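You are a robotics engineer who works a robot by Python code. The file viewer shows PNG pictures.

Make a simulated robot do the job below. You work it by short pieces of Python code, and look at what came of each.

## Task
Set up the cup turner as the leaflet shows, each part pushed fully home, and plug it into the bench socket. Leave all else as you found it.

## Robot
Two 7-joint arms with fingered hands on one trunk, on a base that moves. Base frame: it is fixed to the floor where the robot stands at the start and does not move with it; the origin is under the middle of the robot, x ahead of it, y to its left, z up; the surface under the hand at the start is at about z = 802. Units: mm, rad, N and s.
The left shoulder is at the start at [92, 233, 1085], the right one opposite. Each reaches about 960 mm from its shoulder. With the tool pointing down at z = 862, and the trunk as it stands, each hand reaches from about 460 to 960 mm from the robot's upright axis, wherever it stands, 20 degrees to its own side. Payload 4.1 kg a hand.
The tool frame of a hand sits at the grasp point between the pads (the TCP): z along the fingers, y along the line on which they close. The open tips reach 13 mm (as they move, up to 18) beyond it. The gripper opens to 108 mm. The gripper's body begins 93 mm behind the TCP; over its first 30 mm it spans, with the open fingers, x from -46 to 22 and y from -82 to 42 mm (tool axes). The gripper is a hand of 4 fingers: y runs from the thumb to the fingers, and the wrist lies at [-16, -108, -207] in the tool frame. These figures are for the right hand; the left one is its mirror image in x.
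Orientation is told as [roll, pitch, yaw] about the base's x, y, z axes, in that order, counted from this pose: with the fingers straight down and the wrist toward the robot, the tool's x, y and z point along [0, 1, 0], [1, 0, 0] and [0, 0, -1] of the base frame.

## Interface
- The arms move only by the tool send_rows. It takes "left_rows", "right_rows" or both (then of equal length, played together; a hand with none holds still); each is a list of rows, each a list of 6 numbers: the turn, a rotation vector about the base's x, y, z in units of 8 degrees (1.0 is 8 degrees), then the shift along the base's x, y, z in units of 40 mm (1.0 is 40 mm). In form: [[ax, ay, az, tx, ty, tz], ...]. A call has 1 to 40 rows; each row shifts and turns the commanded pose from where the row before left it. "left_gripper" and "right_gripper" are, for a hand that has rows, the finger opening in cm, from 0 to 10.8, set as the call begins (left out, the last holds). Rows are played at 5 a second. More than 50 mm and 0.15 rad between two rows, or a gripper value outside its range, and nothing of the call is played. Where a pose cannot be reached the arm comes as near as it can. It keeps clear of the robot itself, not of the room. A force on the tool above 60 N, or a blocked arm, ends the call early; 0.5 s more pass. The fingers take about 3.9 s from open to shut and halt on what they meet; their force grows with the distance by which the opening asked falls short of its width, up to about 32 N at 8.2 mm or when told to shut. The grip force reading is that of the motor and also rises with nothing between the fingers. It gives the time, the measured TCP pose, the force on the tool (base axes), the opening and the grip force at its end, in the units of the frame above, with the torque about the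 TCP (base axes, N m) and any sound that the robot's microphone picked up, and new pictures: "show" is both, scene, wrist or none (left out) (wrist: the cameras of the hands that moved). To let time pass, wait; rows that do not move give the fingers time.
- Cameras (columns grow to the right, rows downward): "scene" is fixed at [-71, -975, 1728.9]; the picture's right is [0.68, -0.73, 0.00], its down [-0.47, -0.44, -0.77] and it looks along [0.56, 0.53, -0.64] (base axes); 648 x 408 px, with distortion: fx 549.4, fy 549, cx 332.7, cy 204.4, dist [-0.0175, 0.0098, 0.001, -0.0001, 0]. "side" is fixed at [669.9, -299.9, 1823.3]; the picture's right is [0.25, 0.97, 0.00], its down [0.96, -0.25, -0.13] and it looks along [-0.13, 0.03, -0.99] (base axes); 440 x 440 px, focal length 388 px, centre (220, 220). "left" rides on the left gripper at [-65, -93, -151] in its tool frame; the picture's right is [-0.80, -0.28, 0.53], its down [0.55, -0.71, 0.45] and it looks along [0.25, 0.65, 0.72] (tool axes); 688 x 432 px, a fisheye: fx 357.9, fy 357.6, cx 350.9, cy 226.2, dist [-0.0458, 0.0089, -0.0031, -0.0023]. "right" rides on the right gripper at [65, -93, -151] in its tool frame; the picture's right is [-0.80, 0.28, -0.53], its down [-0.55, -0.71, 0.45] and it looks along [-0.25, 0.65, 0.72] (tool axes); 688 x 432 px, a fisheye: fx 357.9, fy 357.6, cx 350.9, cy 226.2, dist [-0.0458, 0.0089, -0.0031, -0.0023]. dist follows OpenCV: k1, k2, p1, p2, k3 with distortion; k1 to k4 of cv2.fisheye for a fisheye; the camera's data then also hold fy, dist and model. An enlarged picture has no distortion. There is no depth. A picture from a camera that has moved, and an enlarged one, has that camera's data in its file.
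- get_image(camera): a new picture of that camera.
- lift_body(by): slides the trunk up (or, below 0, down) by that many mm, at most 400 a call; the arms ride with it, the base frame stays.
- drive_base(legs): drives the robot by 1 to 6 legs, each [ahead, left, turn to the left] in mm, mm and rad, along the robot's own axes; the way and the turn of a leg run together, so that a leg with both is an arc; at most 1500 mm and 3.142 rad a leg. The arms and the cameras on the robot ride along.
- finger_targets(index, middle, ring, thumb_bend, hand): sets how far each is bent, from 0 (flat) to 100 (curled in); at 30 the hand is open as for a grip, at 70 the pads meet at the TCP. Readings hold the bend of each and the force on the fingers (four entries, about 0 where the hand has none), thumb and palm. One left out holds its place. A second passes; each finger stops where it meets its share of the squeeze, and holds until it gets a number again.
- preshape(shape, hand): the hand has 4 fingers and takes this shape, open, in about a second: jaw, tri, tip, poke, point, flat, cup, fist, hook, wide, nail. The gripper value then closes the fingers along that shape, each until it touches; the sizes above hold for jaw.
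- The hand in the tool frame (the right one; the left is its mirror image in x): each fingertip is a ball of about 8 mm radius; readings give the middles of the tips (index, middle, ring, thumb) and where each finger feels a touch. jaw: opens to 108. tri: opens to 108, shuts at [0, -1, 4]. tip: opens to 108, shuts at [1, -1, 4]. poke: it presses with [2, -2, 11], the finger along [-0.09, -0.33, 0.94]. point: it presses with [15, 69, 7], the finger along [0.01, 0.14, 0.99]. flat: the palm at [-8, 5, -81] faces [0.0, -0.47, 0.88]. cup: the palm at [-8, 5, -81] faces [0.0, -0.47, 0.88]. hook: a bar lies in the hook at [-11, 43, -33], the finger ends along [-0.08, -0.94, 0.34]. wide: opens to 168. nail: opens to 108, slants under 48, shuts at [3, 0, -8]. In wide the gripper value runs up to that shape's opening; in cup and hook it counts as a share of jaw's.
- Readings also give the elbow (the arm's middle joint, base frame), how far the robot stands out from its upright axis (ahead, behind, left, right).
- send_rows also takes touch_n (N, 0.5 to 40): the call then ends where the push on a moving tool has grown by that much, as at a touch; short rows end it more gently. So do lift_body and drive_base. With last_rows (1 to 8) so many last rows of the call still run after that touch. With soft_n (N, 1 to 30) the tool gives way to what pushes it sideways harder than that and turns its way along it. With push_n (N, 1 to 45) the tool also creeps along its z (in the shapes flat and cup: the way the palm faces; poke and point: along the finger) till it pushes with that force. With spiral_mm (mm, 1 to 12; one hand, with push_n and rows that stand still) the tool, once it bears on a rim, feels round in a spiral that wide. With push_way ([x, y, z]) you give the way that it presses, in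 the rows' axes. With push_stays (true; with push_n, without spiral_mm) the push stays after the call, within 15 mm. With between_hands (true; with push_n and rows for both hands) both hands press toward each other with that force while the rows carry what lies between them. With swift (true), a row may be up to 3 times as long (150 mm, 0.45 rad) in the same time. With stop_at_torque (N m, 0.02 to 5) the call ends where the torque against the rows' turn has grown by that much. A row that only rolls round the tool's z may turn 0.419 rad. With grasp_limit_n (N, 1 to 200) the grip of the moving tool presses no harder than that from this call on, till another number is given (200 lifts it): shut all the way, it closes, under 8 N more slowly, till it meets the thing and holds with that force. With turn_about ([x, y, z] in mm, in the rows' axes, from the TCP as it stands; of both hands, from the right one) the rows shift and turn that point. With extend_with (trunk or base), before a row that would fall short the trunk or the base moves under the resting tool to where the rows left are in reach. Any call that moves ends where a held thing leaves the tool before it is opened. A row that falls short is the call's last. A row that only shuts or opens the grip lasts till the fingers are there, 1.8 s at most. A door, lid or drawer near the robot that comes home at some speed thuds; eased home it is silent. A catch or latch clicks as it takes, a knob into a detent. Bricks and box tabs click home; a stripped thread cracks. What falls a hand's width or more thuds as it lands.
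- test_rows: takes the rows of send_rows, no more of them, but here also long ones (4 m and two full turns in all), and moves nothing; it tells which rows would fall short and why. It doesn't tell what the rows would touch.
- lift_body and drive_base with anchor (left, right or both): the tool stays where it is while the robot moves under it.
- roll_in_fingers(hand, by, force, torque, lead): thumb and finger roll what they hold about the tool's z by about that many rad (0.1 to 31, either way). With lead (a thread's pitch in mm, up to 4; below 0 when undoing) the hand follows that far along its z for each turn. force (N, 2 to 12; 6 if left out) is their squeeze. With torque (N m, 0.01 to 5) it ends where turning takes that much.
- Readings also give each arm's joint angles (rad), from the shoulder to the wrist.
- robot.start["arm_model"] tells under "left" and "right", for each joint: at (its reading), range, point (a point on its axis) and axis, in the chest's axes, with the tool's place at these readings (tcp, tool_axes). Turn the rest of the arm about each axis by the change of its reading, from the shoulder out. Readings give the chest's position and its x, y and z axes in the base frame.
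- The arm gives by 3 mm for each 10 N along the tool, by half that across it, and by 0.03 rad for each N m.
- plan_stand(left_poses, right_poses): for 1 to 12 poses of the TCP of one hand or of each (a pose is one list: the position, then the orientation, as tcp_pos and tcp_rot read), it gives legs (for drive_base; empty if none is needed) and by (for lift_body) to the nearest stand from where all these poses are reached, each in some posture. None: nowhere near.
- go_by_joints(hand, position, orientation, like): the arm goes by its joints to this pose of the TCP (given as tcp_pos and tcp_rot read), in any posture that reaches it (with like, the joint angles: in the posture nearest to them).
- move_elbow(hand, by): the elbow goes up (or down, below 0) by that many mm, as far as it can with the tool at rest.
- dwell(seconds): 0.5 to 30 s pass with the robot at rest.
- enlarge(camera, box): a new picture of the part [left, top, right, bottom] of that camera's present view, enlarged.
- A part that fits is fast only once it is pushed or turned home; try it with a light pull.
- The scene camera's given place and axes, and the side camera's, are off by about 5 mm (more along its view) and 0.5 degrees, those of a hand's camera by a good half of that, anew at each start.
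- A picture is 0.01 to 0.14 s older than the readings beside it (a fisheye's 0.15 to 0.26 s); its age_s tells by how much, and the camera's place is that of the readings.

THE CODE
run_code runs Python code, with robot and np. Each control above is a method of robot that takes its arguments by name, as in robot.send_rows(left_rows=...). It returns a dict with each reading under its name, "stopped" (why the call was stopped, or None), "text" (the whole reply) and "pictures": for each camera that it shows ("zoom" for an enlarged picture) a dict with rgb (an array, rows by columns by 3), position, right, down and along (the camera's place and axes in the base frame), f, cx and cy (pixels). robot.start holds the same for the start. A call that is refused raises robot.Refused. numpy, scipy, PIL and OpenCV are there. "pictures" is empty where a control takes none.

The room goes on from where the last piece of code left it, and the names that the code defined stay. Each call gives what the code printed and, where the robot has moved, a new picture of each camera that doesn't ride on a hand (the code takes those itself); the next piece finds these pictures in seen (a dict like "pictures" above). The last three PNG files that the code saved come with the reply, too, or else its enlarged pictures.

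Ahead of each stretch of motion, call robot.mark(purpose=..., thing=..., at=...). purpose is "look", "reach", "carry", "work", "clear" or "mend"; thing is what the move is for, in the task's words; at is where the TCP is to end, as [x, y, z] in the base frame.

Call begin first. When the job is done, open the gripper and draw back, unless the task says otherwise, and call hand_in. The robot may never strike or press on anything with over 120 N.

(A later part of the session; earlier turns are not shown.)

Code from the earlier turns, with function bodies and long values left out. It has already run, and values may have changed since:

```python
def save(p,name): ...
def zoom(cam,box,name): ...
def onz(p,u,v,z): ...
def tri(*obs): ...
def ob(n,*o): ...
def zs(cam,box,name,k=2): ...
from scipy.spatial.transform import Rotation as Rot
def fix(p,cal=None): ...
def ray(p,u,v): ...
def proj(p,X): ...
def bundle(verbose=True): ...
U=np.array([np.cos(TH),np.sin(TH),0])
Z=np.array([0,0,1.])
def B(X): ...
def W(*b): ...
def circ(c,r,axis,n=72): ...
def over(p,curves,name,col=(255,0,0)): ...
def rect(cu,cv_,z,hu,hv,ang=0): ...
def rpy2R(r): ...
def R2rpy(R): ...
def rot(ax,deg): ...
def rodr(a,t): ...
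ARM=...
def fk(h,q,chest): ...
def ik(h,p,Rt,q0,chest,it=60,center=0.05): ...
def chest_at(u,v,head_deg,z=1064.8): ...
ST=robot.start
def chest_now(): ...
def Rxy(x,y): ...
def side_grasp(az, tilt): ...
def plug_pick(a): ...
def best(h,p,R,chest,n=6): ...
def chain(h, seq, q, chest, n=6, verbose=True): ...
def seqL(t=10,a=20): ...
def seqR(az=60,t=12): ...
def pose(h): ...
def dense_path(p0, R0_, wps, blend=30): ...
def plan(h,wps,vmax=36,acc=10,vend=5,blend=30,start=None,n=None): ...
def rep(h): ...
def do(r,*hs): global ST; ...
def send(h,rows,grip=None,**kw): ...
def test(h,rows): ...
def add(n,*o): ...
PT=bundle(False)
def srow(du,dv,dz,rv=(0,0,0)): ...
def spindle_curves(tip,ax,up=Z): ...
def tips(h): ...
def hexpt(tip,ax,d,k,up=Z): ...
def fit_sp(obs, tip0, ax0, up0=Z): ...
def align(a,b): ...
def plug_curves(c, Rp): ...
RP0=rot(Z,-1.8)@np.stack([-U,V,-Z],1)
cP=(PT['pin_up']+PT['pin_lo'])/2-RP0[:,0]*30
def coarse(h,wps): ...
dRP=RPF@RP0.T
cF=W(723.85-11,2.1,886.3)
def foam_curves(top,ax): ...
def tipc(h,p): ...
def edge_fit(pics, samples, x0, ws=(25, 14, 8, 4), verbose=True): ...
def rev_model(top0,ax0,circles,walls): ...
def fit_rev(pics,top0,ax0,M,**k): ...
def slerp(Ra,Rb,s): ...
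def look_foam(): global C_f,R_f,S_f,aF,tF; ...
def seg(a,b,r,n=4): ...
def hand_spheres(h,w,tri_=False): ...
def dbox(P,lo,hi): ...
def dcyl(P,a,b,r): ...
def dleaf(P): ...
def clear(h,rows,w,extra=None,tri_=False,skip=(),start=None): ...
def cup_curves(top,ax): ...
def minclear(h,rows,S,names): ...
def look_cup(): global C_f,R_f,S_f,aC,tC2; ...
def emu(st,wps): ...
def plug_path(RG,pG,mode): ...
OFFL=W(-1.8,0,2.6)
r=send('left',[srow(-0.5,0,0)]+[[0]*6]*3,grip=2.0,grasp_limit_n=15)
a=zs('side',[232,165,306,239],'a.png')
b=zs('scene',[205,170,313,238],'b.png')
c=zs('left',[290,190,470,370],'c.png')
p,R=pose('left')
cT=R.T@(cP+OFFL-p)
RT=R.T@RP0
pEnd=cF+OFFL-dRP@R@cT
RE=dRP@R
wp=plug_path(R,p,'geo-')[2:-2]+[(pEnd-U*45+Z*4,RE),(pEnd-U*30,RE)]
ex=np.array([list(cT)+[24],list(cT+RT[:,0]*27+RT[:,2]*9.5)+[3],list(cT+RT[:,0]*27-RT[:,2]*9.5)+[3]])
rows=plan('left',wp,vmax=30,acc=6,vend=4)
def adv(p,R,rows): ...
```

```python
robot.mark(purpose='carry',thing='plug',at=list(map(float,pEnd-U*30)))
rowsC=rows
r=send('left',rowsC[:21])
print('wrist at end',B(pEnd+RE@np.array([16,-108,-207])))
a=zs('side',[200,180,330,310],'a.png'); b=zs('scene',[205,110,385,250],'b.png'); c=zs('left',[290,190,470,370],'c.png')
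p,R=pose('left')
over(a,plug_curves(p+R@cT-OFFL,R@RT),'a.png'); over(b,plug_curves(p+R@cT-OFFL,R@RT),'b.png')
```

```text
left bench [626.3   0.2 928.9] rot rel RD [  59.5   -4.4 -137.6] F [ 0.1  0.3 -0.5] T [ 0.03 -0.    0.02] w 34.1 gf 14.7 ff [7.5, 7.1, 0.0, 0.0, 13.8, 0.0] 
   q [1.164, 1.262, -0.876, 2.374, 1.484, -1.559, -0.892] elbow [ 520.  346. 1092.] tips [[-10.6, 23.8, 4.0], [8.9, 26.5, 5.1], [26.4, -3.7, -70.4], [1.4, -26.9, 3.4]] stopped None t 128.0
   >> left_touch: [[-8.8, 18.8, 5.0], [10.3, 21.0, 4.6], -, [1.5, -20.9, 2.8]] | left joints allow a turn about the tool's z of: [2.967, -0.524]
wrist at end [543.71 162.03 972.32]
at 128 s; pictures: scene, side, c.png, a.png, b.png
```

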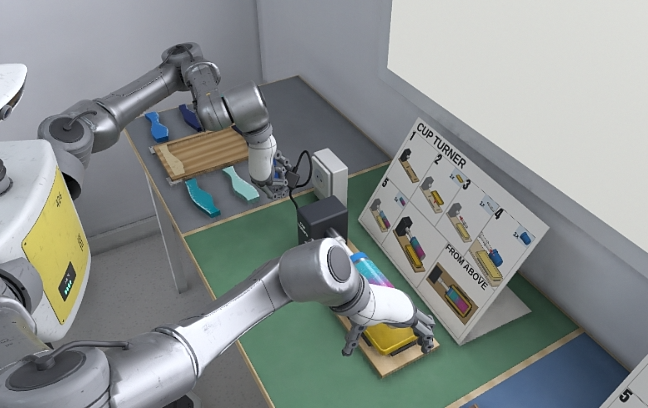

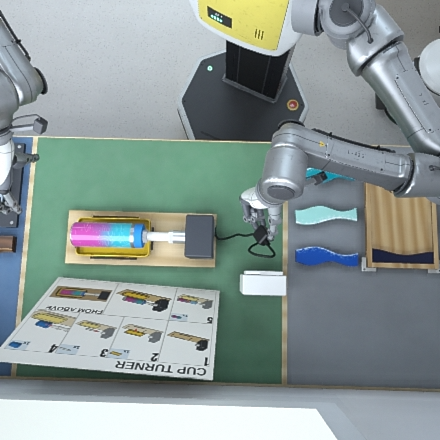

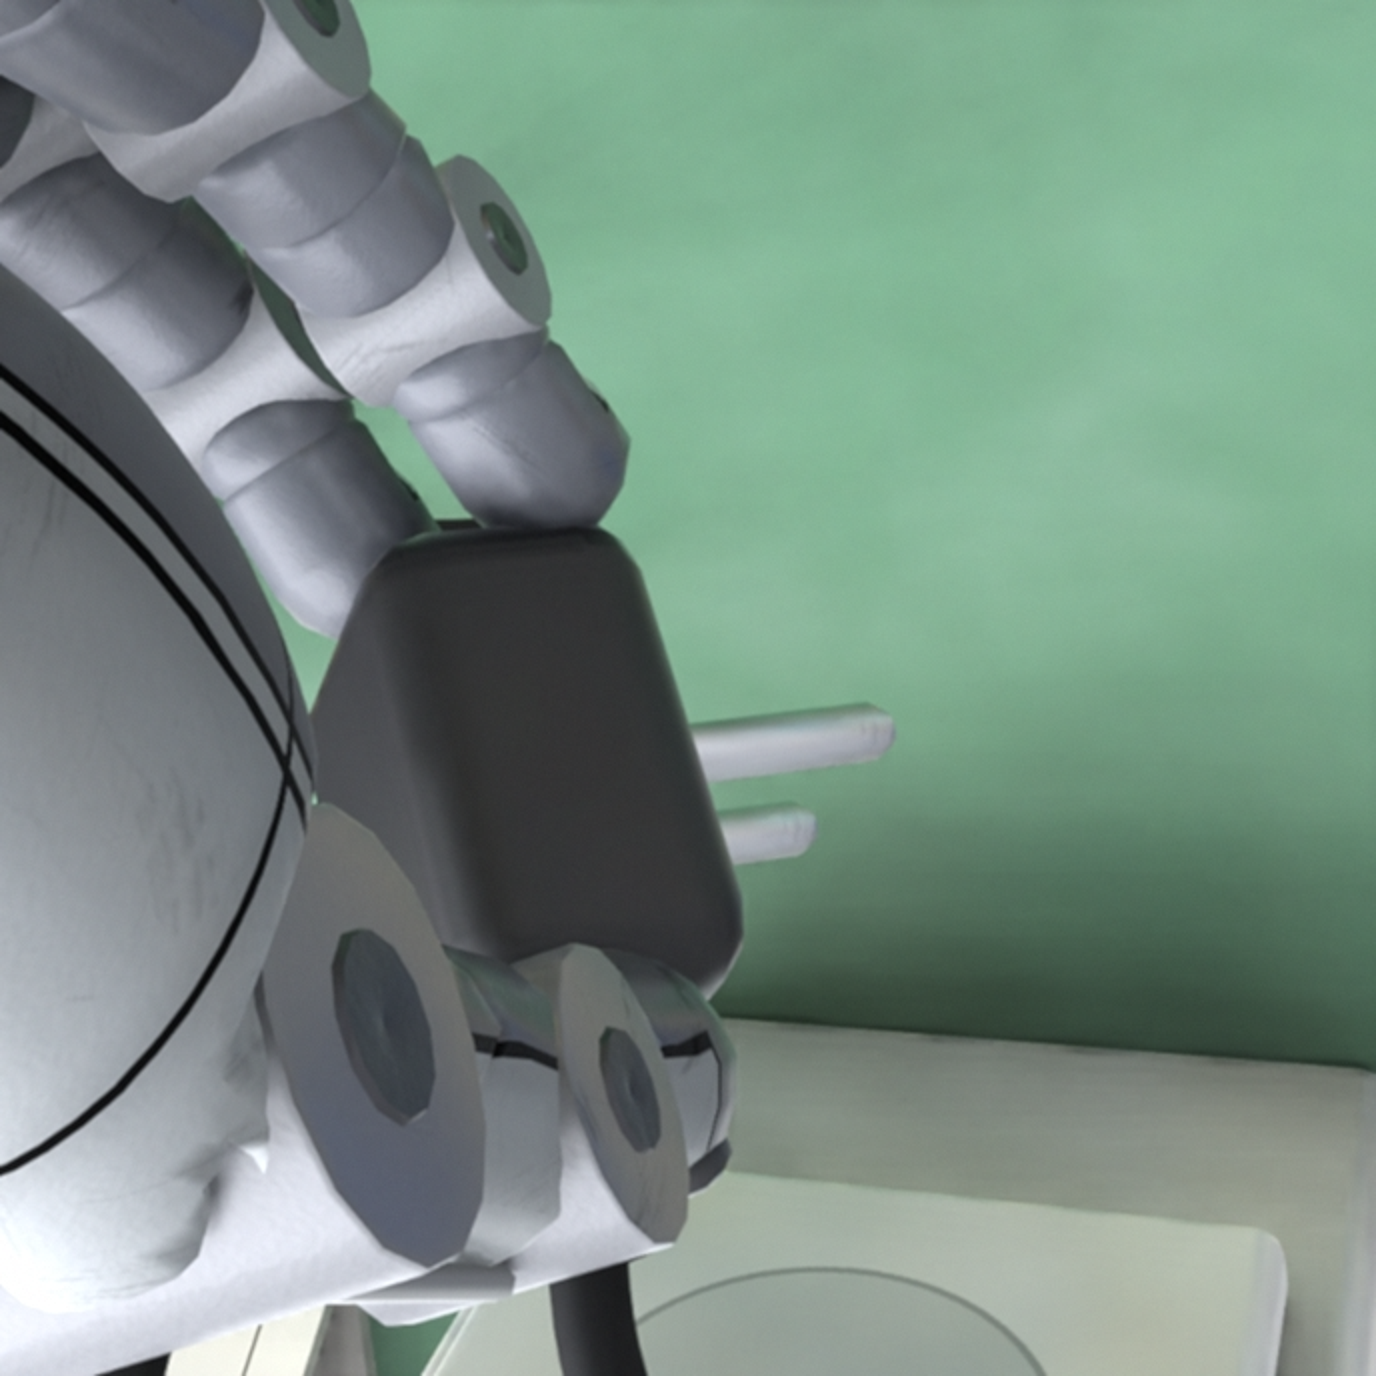

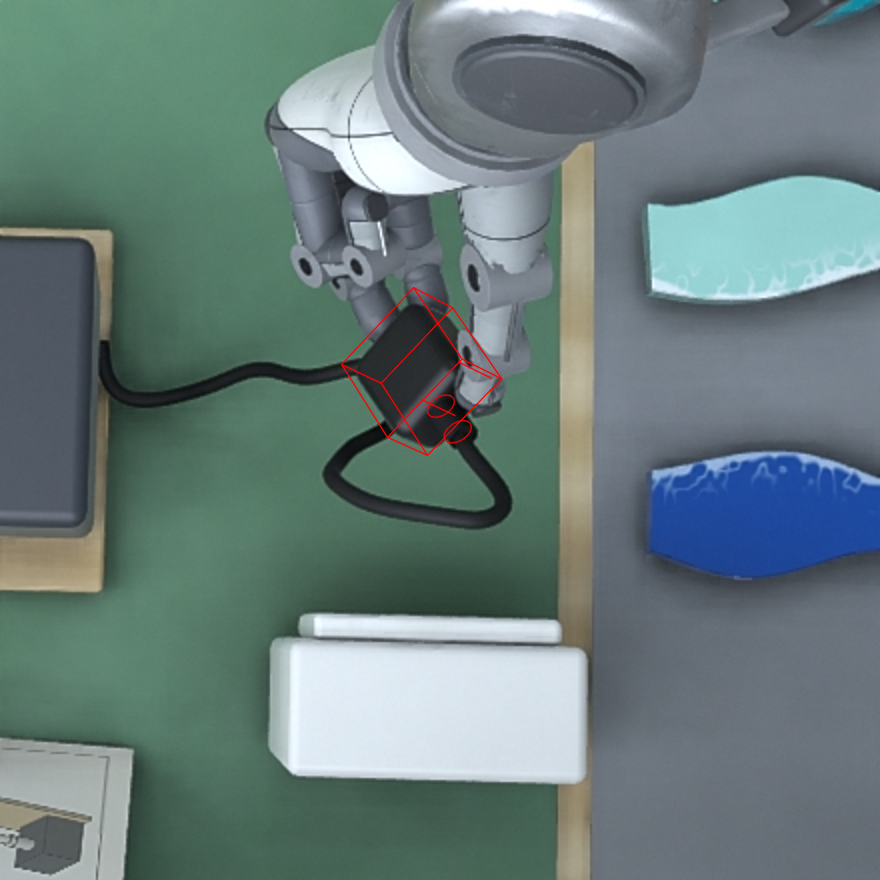

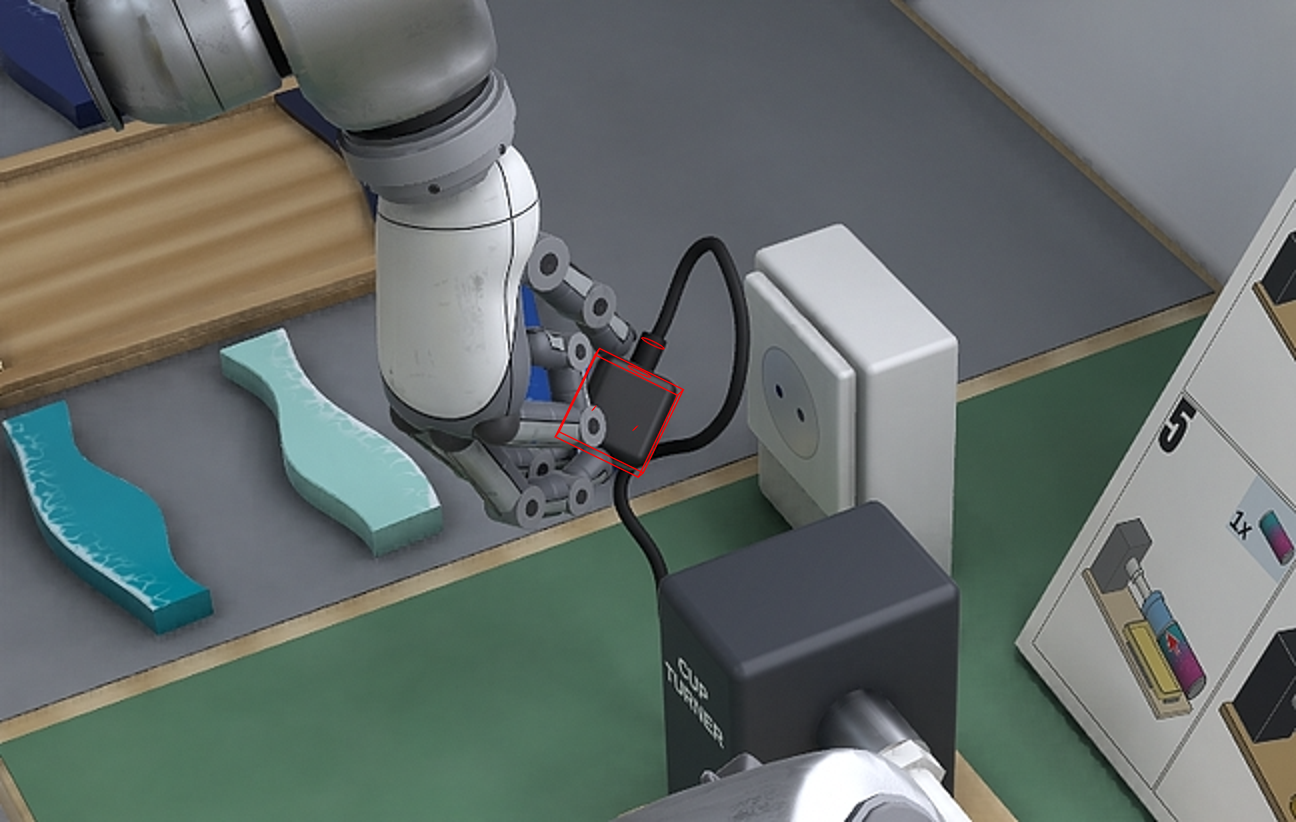

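```python
r=send('left',rowsC[21:])
a=zs('side',[226,220,300,294],'a.png'); b=zs('scene',[260,140,368,208],'b.png'); c=zs('left',[290,190,470,370],'c.png')
p,R=pose('left'); print(B(p+R@cT-OFFL))
over(a,plug_curves(p+R@cT-OFFL,R@RT),'a.png'); over(b,plug_curves(p+R@cT-OFFL,R@RT)+[circ(PT['hole+'],2.6,U),circ(PT['hole-'],2.6,U)],'b.png')
```

```text
left bench [659.7   7.1 937.2] rot rel RD [  96.2  -29.1 -142.3] F [-0.3 -0.4 -1.5] T [0.05 0.04 0.02] w 34.7 gf 14.7 ff [6.9, 7.7, 0.0, 0.1, 13.3, 0.0] 
   q [0.585, 0.892, -0.298, 2.513, 0.883, -1.861, -1.644] elbow [477. 329. 889.] tips [[-10.6, 23.8, 4.0], [8.9, 26.5, 5.1], [26.4, -3.7, -70.4], [1.4, -26.9, 3.4]] stopped stopped in row 8 (left hand): the arm was blocked (forearm on something outside); the commanded pose is now the measured one t 131.1
   >> left_touch: [[-7.9, 18.7, 5.2], [9.4, 21.0, 5.0], -, [1.0, -21.0, 2.2]] | left joints allow a turn about the tool's z of: [2.094, -0.698] | the left forearm leant on something, up to 122 N | hardest press of base, trunk or arm so far: 82 N | stops so far: 1 | stopped in row 8 (left hand): the arm was blocked (forearm on something outside); the commanded pose is now the measured one
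[672.59  -2.81 931.48]
at 131 s; hardest press of base, trunk or arm so far: 82 N; pictures: scene, side, c.png, a.png, b.png
```

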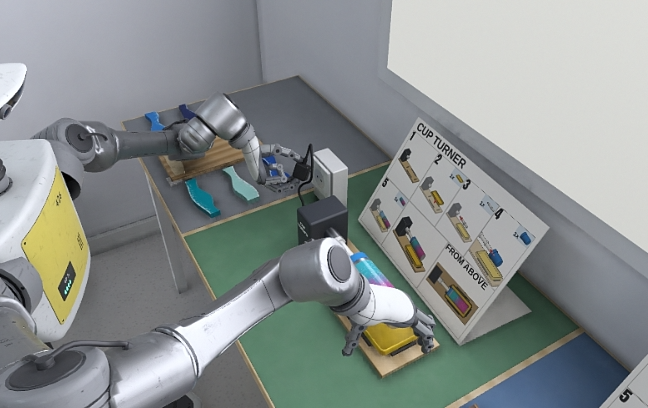

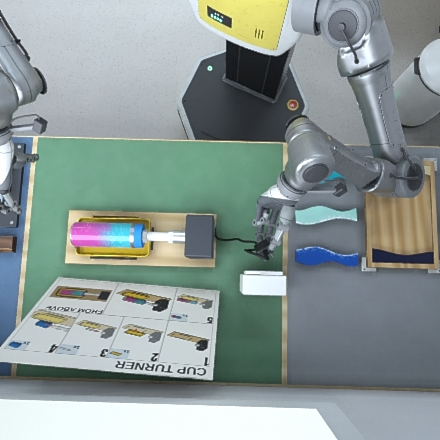

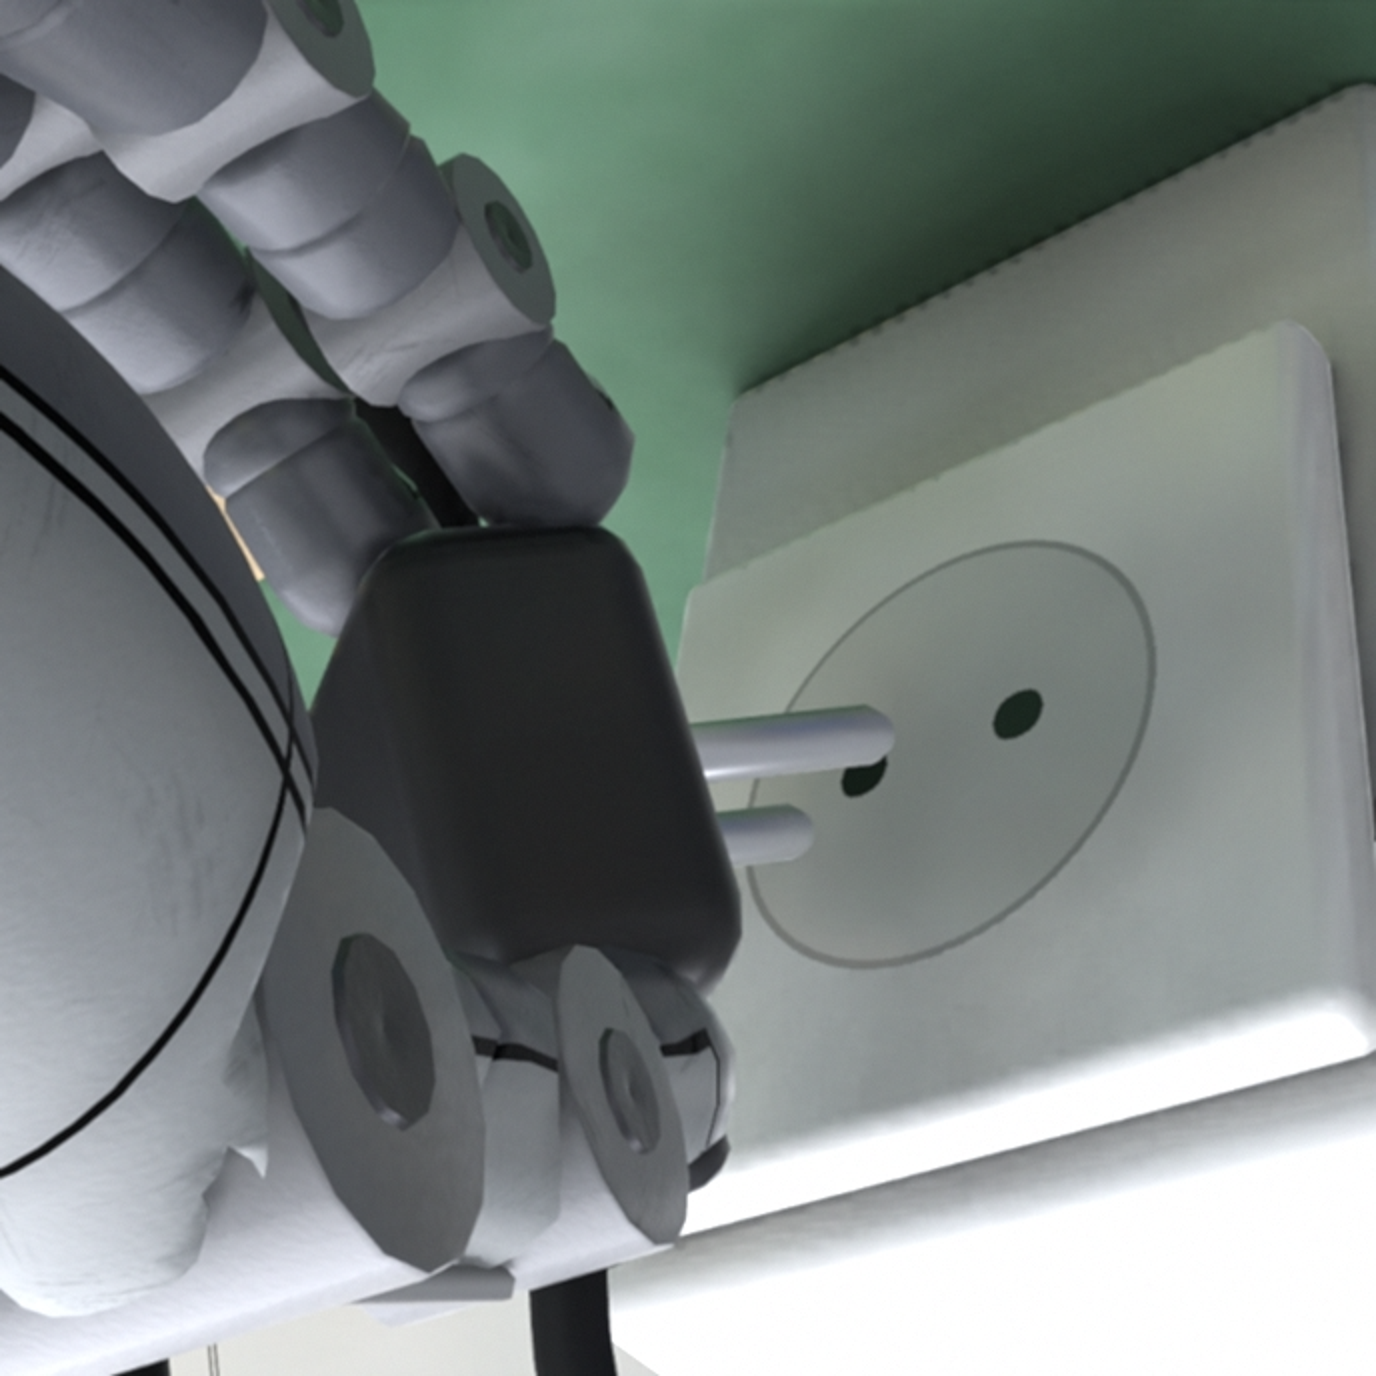

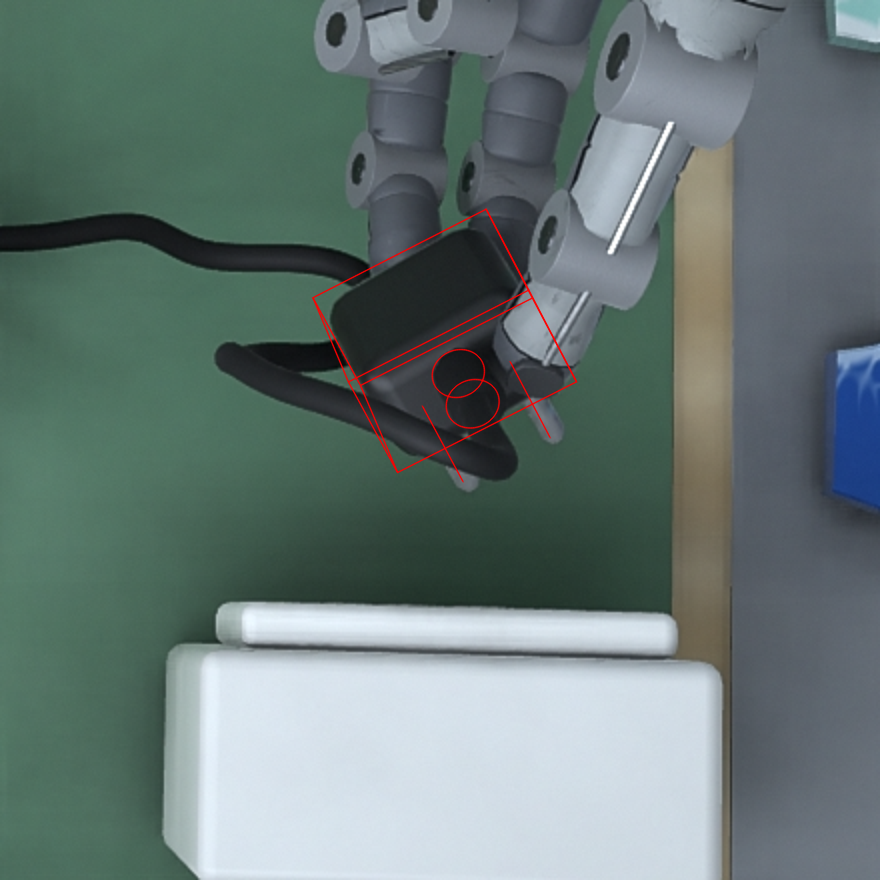

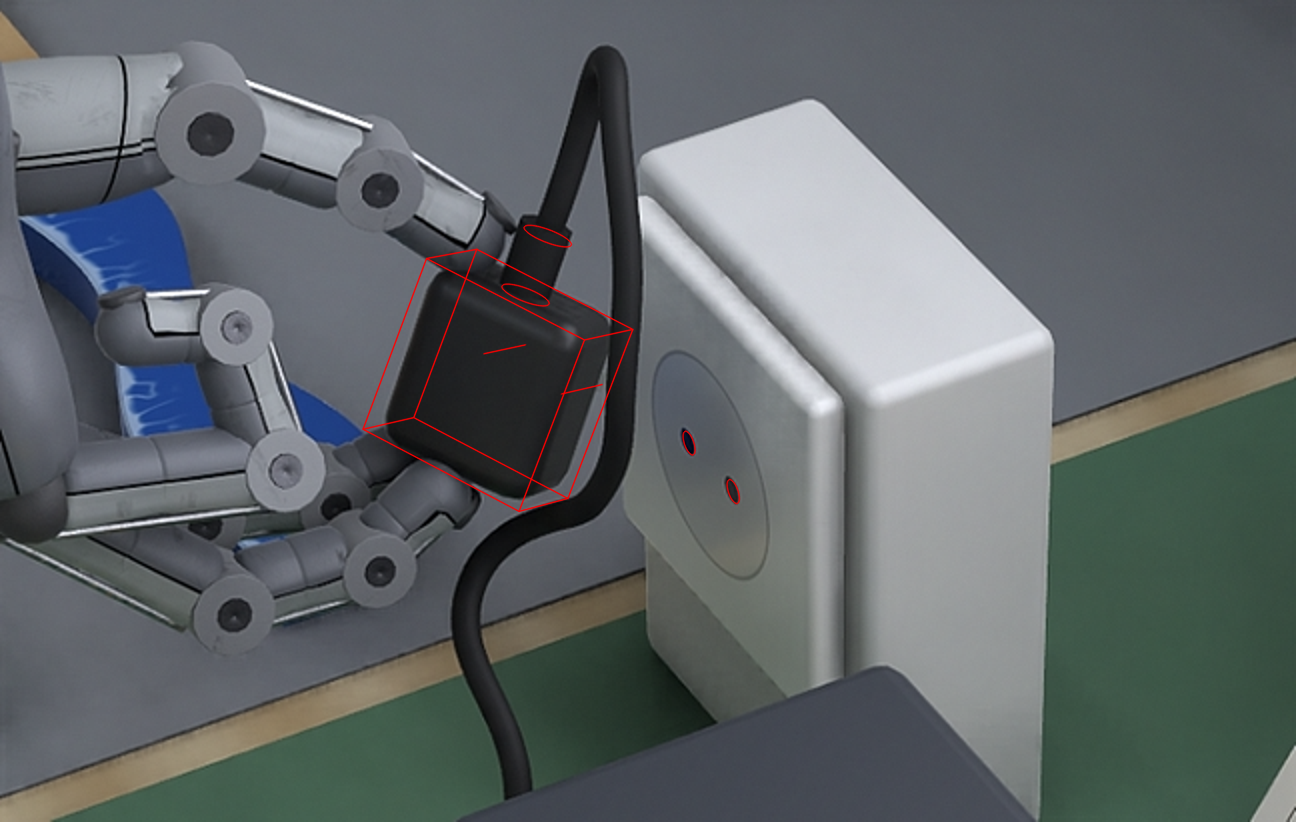

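```python
print(r['text'])
a=zs('side',[280,130,440,290],'a.png'); b=zs('scene',[110,85,290,225],'b.png')
import json
am=robot.start['arm_model']['left']; print(json.dumps(am,default=lambda o:np.array(o).tolist()))
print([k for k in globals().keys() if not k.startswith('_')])
```

```text
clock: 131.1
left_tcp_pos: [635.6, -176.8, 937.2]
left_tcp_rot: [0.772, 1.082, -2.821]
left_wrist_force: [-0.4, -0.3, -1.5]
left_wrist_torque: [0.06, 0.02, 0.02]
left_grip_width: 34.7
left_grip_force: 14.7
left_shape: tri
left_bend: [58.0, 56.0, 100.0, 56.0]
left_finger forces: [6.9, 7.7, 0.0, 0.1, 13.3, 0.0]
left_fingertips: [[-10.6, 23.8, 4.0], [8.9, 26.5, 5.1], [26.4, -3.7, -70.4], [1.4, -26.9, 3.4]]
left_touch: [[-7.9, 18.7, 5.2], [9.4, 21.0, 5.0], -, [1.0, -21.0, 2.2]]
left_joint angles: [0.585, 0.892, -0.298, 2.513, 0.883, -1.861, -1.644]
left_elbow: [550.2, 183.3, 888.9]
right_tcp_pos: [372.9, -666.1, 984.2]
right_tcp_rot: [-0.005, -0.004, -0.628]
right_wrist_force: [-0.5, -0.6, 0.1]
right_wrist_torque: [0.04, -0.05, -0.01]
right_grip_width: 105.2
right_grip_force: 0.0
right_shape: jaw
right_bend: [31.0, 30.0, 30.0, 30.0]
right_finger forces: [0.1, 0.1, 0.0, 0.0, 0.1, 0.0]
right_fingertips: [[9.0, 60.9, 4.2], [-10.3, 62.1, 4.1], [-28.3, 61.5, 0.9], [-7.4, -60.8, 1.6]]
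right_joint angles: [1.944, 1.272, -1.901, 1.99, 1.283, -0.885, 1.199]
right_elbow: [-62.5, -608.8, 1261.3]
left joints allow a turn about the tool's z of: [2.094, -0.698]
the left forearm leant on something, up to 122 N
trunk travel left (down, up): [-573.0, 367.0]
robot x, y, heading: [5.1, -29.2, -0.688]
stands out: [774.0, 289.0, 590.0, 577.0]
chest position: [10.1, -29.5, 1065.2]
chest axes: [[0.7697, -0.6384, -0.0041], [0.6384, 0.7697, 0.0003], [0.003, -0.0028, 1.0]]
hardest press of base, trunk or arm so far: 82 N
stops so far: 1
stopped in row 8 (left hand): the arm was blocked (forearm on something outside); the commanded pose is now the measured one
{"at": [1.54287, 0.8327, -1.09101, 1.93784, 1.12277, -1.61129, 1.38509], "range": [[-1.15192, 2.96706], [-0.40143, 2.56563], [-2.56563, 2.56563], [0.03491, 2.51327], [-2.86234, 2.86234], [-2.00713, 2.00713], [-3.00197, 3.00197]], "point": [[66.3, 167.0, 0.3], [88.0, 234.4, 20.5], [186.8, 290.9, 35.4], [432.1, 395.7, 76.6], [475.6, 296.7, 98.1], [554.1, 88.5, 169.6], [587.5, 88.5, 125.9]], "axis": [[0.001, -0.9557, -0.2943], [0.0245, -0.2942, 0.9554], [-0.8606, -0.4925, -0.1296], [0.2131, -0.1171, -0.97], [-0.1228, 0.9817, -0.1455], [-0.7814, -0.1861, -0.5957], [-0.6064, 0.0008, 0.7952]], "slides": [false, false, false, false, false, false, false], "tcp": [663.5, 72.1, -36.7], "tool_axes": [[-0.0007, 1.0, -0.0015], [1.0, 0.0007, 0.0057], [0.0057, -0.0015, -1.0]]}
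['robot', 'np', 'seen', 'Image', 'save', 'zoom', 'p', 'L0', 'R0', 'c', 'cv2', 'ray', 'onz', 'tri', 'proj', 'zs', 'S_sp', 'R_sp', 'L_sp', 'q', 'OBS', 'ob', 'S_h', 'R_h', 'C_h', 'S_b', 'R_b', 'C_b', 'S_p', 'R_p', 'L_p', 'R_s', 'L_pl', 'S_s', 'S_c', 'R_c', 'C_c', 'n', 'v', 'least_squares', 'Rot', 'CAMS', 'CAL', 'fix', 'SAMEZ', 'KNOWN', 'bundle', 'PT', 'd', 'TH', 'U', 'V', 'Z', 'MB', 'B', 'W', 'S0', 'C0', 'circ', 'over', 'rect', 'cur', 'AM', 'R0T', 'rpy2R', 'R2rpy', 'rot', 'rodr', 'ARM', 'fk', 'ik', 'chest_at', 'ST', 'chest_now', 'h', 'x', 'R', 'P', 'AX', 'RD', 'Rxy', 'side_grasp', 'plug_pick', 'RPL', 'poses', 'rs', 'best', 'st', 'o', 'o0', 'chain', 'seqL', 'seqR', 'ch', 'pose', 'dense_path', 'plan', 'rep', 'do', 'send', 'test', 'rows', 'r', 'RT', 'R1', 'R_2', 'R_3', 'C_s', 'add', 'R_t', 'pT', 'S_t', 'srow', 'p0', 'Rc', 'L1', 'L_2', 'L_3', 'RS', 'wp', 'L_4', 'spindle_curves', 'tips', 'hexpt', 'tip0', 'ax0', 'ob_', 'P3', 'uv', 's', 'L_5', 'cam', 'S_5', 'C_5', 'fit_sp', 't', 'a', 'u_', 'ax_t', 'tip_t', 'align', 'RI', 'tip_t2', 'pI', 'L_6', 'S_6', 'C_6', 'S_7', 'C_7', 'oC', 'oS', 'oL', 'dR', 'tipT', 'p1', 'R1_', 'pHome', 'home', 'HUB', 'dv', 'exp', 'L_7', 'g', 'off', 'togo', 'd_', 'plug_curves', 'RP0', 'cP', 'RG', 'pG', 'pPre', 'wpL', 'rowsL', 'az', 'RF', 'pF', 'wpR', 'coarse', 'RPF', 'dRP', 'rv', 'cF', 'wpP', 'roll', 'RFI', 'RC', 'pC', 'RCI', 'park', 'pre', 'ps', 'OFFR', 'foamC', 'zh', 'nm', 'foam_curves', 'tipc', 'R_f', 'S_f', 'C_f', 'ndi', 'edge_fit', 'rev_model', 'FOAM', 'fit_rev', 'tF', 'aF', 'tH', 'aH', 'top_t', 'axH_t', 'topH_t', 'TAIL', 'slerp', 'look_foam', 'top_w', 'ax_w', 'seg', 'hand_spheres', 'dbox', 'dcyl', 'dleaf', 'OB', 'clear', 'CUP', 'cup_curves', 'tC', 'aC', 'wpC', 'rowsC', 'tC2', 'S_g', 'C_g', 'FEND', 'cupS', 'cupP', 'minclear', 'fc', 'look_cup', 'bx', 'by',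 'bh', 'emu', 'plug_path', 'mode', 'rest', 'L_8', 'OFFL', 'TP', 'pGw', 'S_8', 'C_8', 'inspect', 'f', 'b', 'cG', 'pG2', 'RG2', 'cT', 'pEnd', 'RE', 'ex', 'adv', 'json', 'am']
at 131 s; hardest press of base, trunk or arm so far: 82 N; pictures: a.png, b.png
```

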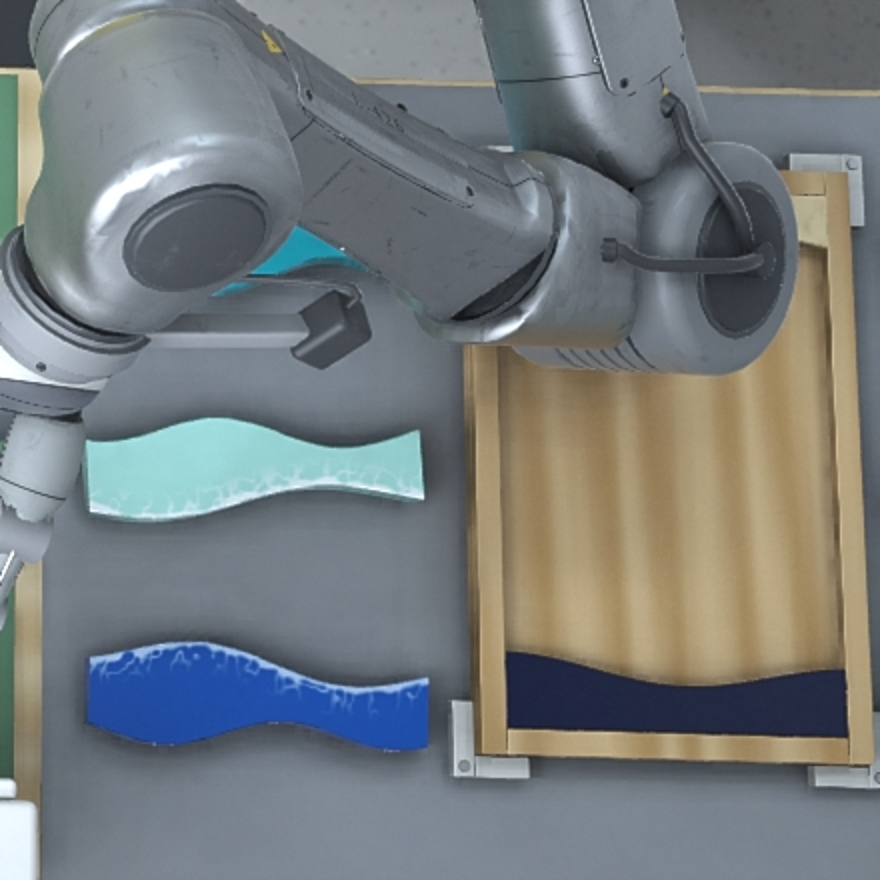

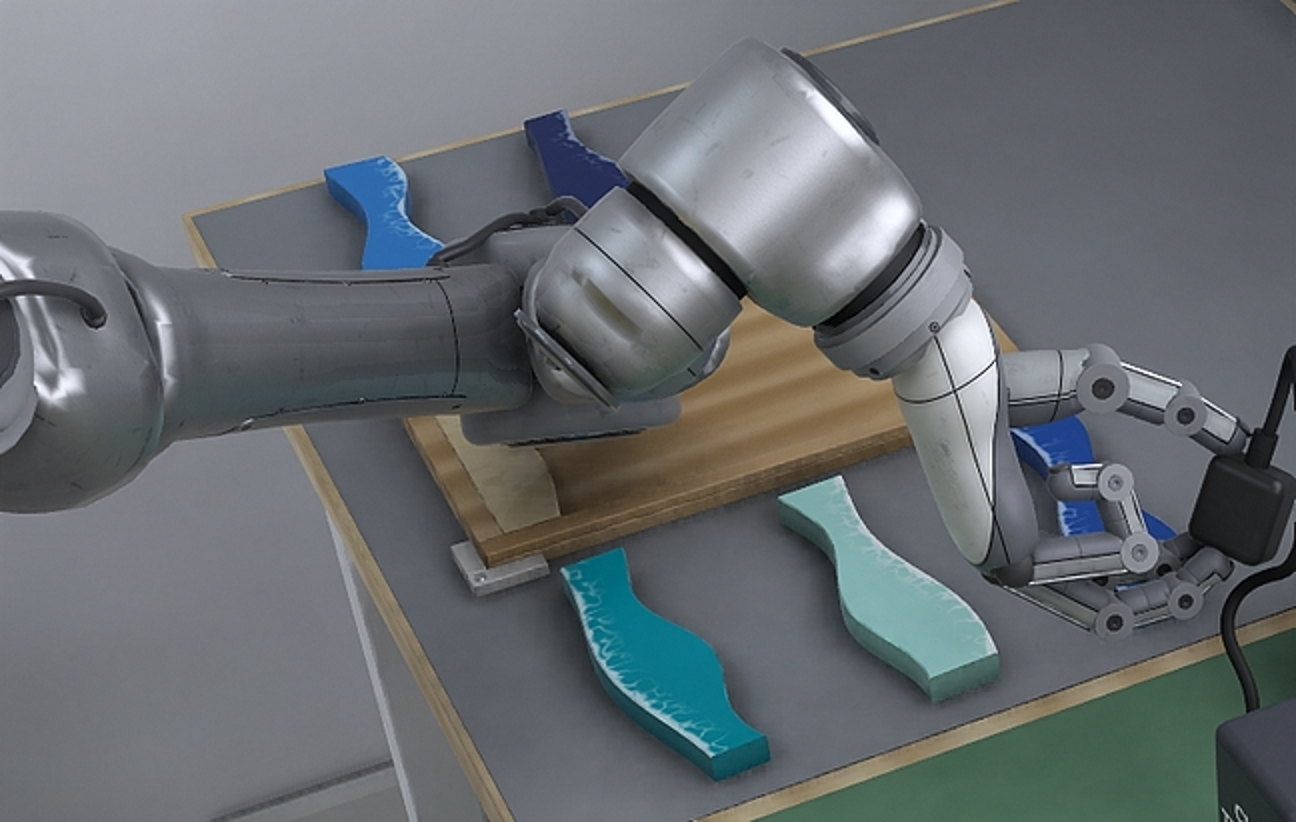

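```python
lo,hi=ARM['left']['rng'].T
def ikfree(p,Rt,q,chest,it=12):
    q=np.array(q,float)
    for k in range(it):
        x,R,P,AX=fk('left',q,chest)
        e=np.concatenate([(p-x)/300,Rot.from_matrix(Rt@R.T).as_rotvec()])
        J=np.concatenate([np.cross(AX,x-P).T/300,AX.T])
        if np.abs(e).max()<1e-4: break
        dq=J.T@np.linalg.solve(J@J.T+1e-5*np.eye(6),e); m=np.abs(dq).max()
        q=q+dq*min(1,0.25/m)
    return q,J,P,np.abs(e).max()
def manifold(p,Rt,q,chest,n=70,step=0.06):
    q0,J,P,e=ikfree(p,Rt,q,chest,60); out=[]
    for sg in(1,-1):
        q=q0.copy(); _,J,_,_=ikfree(p,Rt,q,chest); nv=np.linalg.svd(J)[2][-1]*sg; o=[]
        for i in range(n):
            q,J,P,e=ikfree(p,Rt,q+nv*step,chest); n2=np.linalg.svd(J)[2][-1]; nv=n2 if n2@nv>0 else -n2
            o.append(np.r_[q,B(P[3]),np.minimum(q-lo,hi-q).min()])
        out=o[::-1]+out if sg<0 else o
    return np.array(out)
qn=np.array(ST['left_joint angles']); chn=chest_now(); p,R=pose('left')
x,Rr,P,AX=fk('left',qn,chn); print(B(x),B(p),B(P).round())
np.set_printoptions(linewidth=160,suppress=True,precision=2)
M=manifold(p,R,qn,chn); print(M[M[:,-1]>-0.1][::3])
M=manifold(pEnd-U*30,RE,qn,chn); print(M[M[:,-1]>-0.1][::3])
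M=manifold(pEnd,RE,qn,chn); print(M[M[:,-1]>-0.1][::3])
```

```text
[657.17  11.21 939.06] [659.69   7.1  937.2 ] [[ 145.  101. 1065.]
 [ 185.  163. 1069.]
 [ 267.  219. 1012.]
 [ 480.  330.  888.]
 [ 491.  238.  948.]
 [ 507.   70. 1109.]
 [ 535.   52. 1065.]]
[[   0.57    0.6    -0.16    2.48    0.73   -2.1    -1.86  466.83  247.12  821.25   -0.1 ]
 [   0.57    0.71   -0.21    2.49    0.79   -2.02   -1.77  473.5   278.86  842.69   -0.01]
 [   0.58    0.81   -0.27    2.5     0.85   -1.93   -1.69  479.09  308.5   868.49    0.02]
 [   0.61    0.96   -0.36    2.5     0.9    -1.79   -1.6   484.48  342.98  908.42    0.01]
 [   0.64    1.06   -0.44    2.51    0.93   -1.7    -1.54  486.87  364.05  941.1     0.  ]
 [   0.69    1.15   -0.52    2.51    0.95   -1.6    -1.48  487.87  380.53  974.55    0.  ]
 [   0.75    1.24   -0.62    2.52    0.96   -1.51   -1.43  487.71  392.43 1007.18   -0.  ]
 [   0.82    1.31   -0.73    2.52    0.96   -1.42   -1.38  486.69  400.21 1037.63   -0.01]
 [   0.91    1.37   -0.85    2.53    0.96   -1.35   -1.34  485.14  404.68 1065.06   -0.01]
 [   1.      1.42   -0.98    2.53    0.95   -1.28   -1.3   483.33  406.69 1089.34   -0.02]
 [   1.1     1.46   -1.11    2.53    0.94   -1.22   -1.26  481.41  406.97 1110.77   -0.02]
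 [   1.2     1.48   -1.24    2.53    0.93   -1.17   -1.23  479.48  406.04 1129.9    -0.02]
 [   1.31    1.5    -1.37    2.53    0.91   -1.12   -1.2   477.55  404.22 1147.27   -0.02]
 [   1.42    1.51   -1.5     2.53    0.89   -1.08   -1.17  475.61  401.69 1163.38   -0.02]
 [   1.52    1.52   -1.63    2.53    0.87   -1.04   -1.14  473.66  398.51 1178.68   -0.02]
 [   1.63    1.52   -1.77    2.53    0.85   -0.99   -1.11  471.65  394.68 1193.52   -0.02]
 [   1.74    1.52   -1.9     2.53    0.83   -0.95   -1.08  469.53  390.13 1208.25   -0.01]
 [   1.84    1.5    -2.03    2.52    0.8    -0.91   -1.05  467.28  384.72 1223.17   -0.01]
 [   1.95    1.49   -2.16    2.52    0.77   -0.86   -1.01  464.81  378.26 1238.53   -0.  ]
 [   2.05    1.46   -2.29    2.51    0.74   -0.82   -0.96  462.08  370.49 1254.53    0.  ]
 [   2.14    1.43   -2.41    2.5     0.7    -0.76   -0.91  459.02  361.15 1271.24    0.01]
 [   2.23    1.39   -2.53    2.49    0.65   -0.71   -0.84  455.61  350.03 1288.49    0.02]
 [   2.3     1.35   -2.64    2.48    0.59   -0.65   -0.77  451.86  337.11 1305.83   -0.08]]
[[   0.18    0.24    0.19    2.44    0.61   -1.59   -3.1   306.06  211.79  706.04   -0.1 ]
 [   0.15    0.34    0.12    2.45    0.63   -1.5    -3.01  308.82  251.69  714.37   -0.01]
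 [   0.12    0.45    0.06    2.45    0.65   -1.41   -2.92  313.    290.16  727.6     0.07]
 [   0.1     0.56    0.      2.44    0.65   -1.32   -2.83  318.47  326.3   745.4     0.07]
 [   0.08    0.67   -0.06    2.44    0.64   -1.23   -2.74  325.06  359.31  767.23    0.07]
 [   0.07    0.78   -0.12    2.44    0.63   -1.14   -2.64  332.55  388.54  792.34    0.07]
 [   0.07    0.88   -0.18    2.44    0.6    -1.06   -2.55  340.68  413.53  819.85    0.08]
 [   0.08    1.01   -0.27    2.43    0.55   -0.95   -2.41  352.06  439.86  858.52    0.08]
 [   0.09    1.11   -0.34    2.42    0.5    -0.87   -2.31  360.62  454.44  887.68    0.09]
 [   0.11    1.19   -0.41    2.41    0.45   -0.8    -2.21  368.95  464.97  915.96    0.1 ]
 [   0.15    1.27   -0.49    2.4     0.38   -0.74   -2.1   376.85  471.96  942.65    0.11]
 [   0.19    1.33   -0.58    2.39    0.31   -0.69   -1.99  384.22  476.06  967.3     0.12]
 [   0.24    1.39   -0.66    2.38    0.24   -0.65   -1.89  391.    477.89  989.74    0.13]
 [   0.3     1.44   -0.76    2.37    0.16   -0.61   -1.78  397.2   478.02 1009.94    0.14]
 [   0.37    1.49   -0.85    2.36    0.09   -0.58   -1.68  402.85  476.9  1028.06    0.15]
 [   0.44    1.52   -0.95    2.35    0.02   -0.55   -1.59  407.99  474.92 1044.28    0.16]
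 [   0.52    1.55   -1.06    2.34   -0.05   -0.53   -1.49  412.7   472.32 1058.86    0.17]
 [   0.61    1.58   -1.17    2.33   -0.12   -0.52   -1.41  417.04  469.29 1072.05    0.18]
 [   0.7     1.59   -1.28    2.32   -0.18   -0.5    -1.33  421.08  465.94 1084.1     0.19]
 [   0.8     1.61   -1.39    2.31   -0.25   -0.49   -1.25  424.88  462.34 1095.26    0.2 ]
 [   0.9     1.62   -1.51    2.3    -0.31   -0.49   -1.17  428.51  458.51 1105.75    0.21]
 [   1.      1.62   -1.62    2.29   -0.36   -0.48   -1.1   432.03  454.42 1115.77    0.23]
 [   1.1     1.62   -1.74    2.28   -0.42   -0.48   -1.03  435.5   450.03 1125.52    0.24]
 [   1.2     1.62   -1.86    2.27   -0.48   -0.48   -0.96  438.98  445.27 1135.18    0.25]
 [   1.3     1.62   -1.97    2.26   -0.53   -0.48   -0.89  442.55  440.03 1144.92    0.26]
 [   1.41    1.61   -2.09    2.24   -0.59   -0.48   -0.81  446.26  434.16 1154.94    0.27]
 [   1.51    1.59   -2.2     2.23   -0.64   -0.49   -0.74  450.2   427.46 1165.43    0.28]
 [   1.61    1.57   -2.32    2.22   -0.69   -0.5    -0.66  454.45  419.66 1176.59    0.25]
 [   1.7     1.55   -2.43    2.21   -0.75   -0.51   -0.58  459.11  410.38 1188.63    0.14]
 [   1.79    1.51   -2.54    2.19   -0.8    -0.53   -0.49  464.28  399.14 1201.75    0.03]
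 [   1.88    1.47   -2.65    2.18   -0.85   -0.56   -0.4   470.01  385.27 1216.08   -0.08]]
[[   0.22    0.29    0.19    2.36    0.64   -1.54   -3.1   326.77  220.67  715.24   -0.1 ]
 [   0.19    0.39    0.12    2.36    0.66   -1.45   -3.01  329.56  259.62  724.78   -0.01]
 [   0.16    0.5     0.06    2.36    0.68   -1.36   -2.92  333.62  296.93  739.14    0.08]
 [   0.14    0.61   -0.      2.36    0.69   -1.27   -2.83  338.85  331.74  757.95    0.16]
 [   0.13    0.71   -0.07    2.36    0.68   -1.18   -2.74  345.06  363.26  780.61    0.16]
 [   0.12    0.82   -0.13    2.35    0.67   -1.09   -2.65  352.04  390.88  806.31    0.16]
 [   0.12    0.92   -0.2     2.35    0.65   -1.     -2.56  359.55  414.19  834.12    0.16]
 [   0.14    1.05   -0.29    2.34    0.6    -0.89   -2.42  369.92  438.26  872.63    0.17]
 [   0.16    1.14   -0.37    2.34    0.55   -0.81   -2.32  377.62  451.25  901.2     0.17]
 [   0.18    1.22   -0.45    2.33    0.5    -0.75   -2.22  385.01  460.34  928.48    0.18]
 [   0.22    1.29   -0.54    2.32    0.43   -0.69   -2.11  391.94  466.16  953.83    0.19]
 [   0.27    1.35   -0.62    2.31    0.36   -0.63   -2.01  398.33  469.38  976.93    0.2 ]
 [   0.32    1.4    -0.72    2.3     0.29   -0.59   -1.9   404.17  470.62  997.73    0.21]
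 [   0.38    1.45   -0.81    2.29    0.22   -0.55   -1.8   409.49  470.41 1016.34    0.22]
 [   0.45    1.48   -0.91    2.28    0.14   -0.52   -1.7   414.35  469.17 1033.01    0.23]
 [   0.52    1.52   -1.01    2.27    0.06   -0.49   -1.6   418.8   467.19 1048.      0.25]
 [   0.6     1.54   -1.11    2.26   -0.01   -0.47   -1.51  422.93  464.68 1061.58    0.26]
 [   0.69    1.56   -1.21    2.24   -0.08   -0.45   -1.42  426.77  461.77 1074.02    0.27]
 [   0.77    1.58   -1.32    2.23   -0.15   -0.44   -1.33  430.41  458.54 1085.54    0.28]
 [   0.86    1.59   -1.43    2.22   -0.22   -0.43   -1.24  433.88  455.02 1096.36    0.29]
 [   0.95    1.6    -1.53    2.21   -0.29   -0.42   -1.16  437.23  451.24 1106.66    0.31]
 [   1.05    1.6    -1.64    2.19   -0.36   -0.41   -1.07  440.52  447.16 1116.61    0.32]
 [   1.14    1.6    -1.75    2.18   -0.43   -0.4    -0.99  443.78  442.75 1126.38    0.33]
 [   1.24    1.6    -1.86    2.17   -0.49   -0.4    -0.91  447.08  437.92 1136.12    0.34]
 [   1.33    1.59   -1.97    2.16   -0.56   -0.4    -0.82  450.45  432.59 1145.98    0.36]
 [   1.43    1.58   -2.08    2.14   -0.62   -0.41   -0.74  453.95  426.61 1156.13    0.37]
 [   1.52    1.57   -2.19    2.13   -0.68   -0.41   -0.65  457.65  419.8  1166.73    0.38]
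 [   1.62    1.55   -2.29    2.12   -0.75   -0.42   -0.56  461.62  411.88 1177.97    0.27]
 [   1.71    1.52   -2.4     2.1    -0.81   -0.44   -0.47  465.93  402.52 1190.04    0.17]
 [   1.79    1.49   -2.51    2.09   -0.86   -0.46   -0.38  470.66  391.22 1203.13    0.06]]
at 131 s; hardest press of base, trunk or arm so far: 82 N; pictures: none, as the robot has not moved
```

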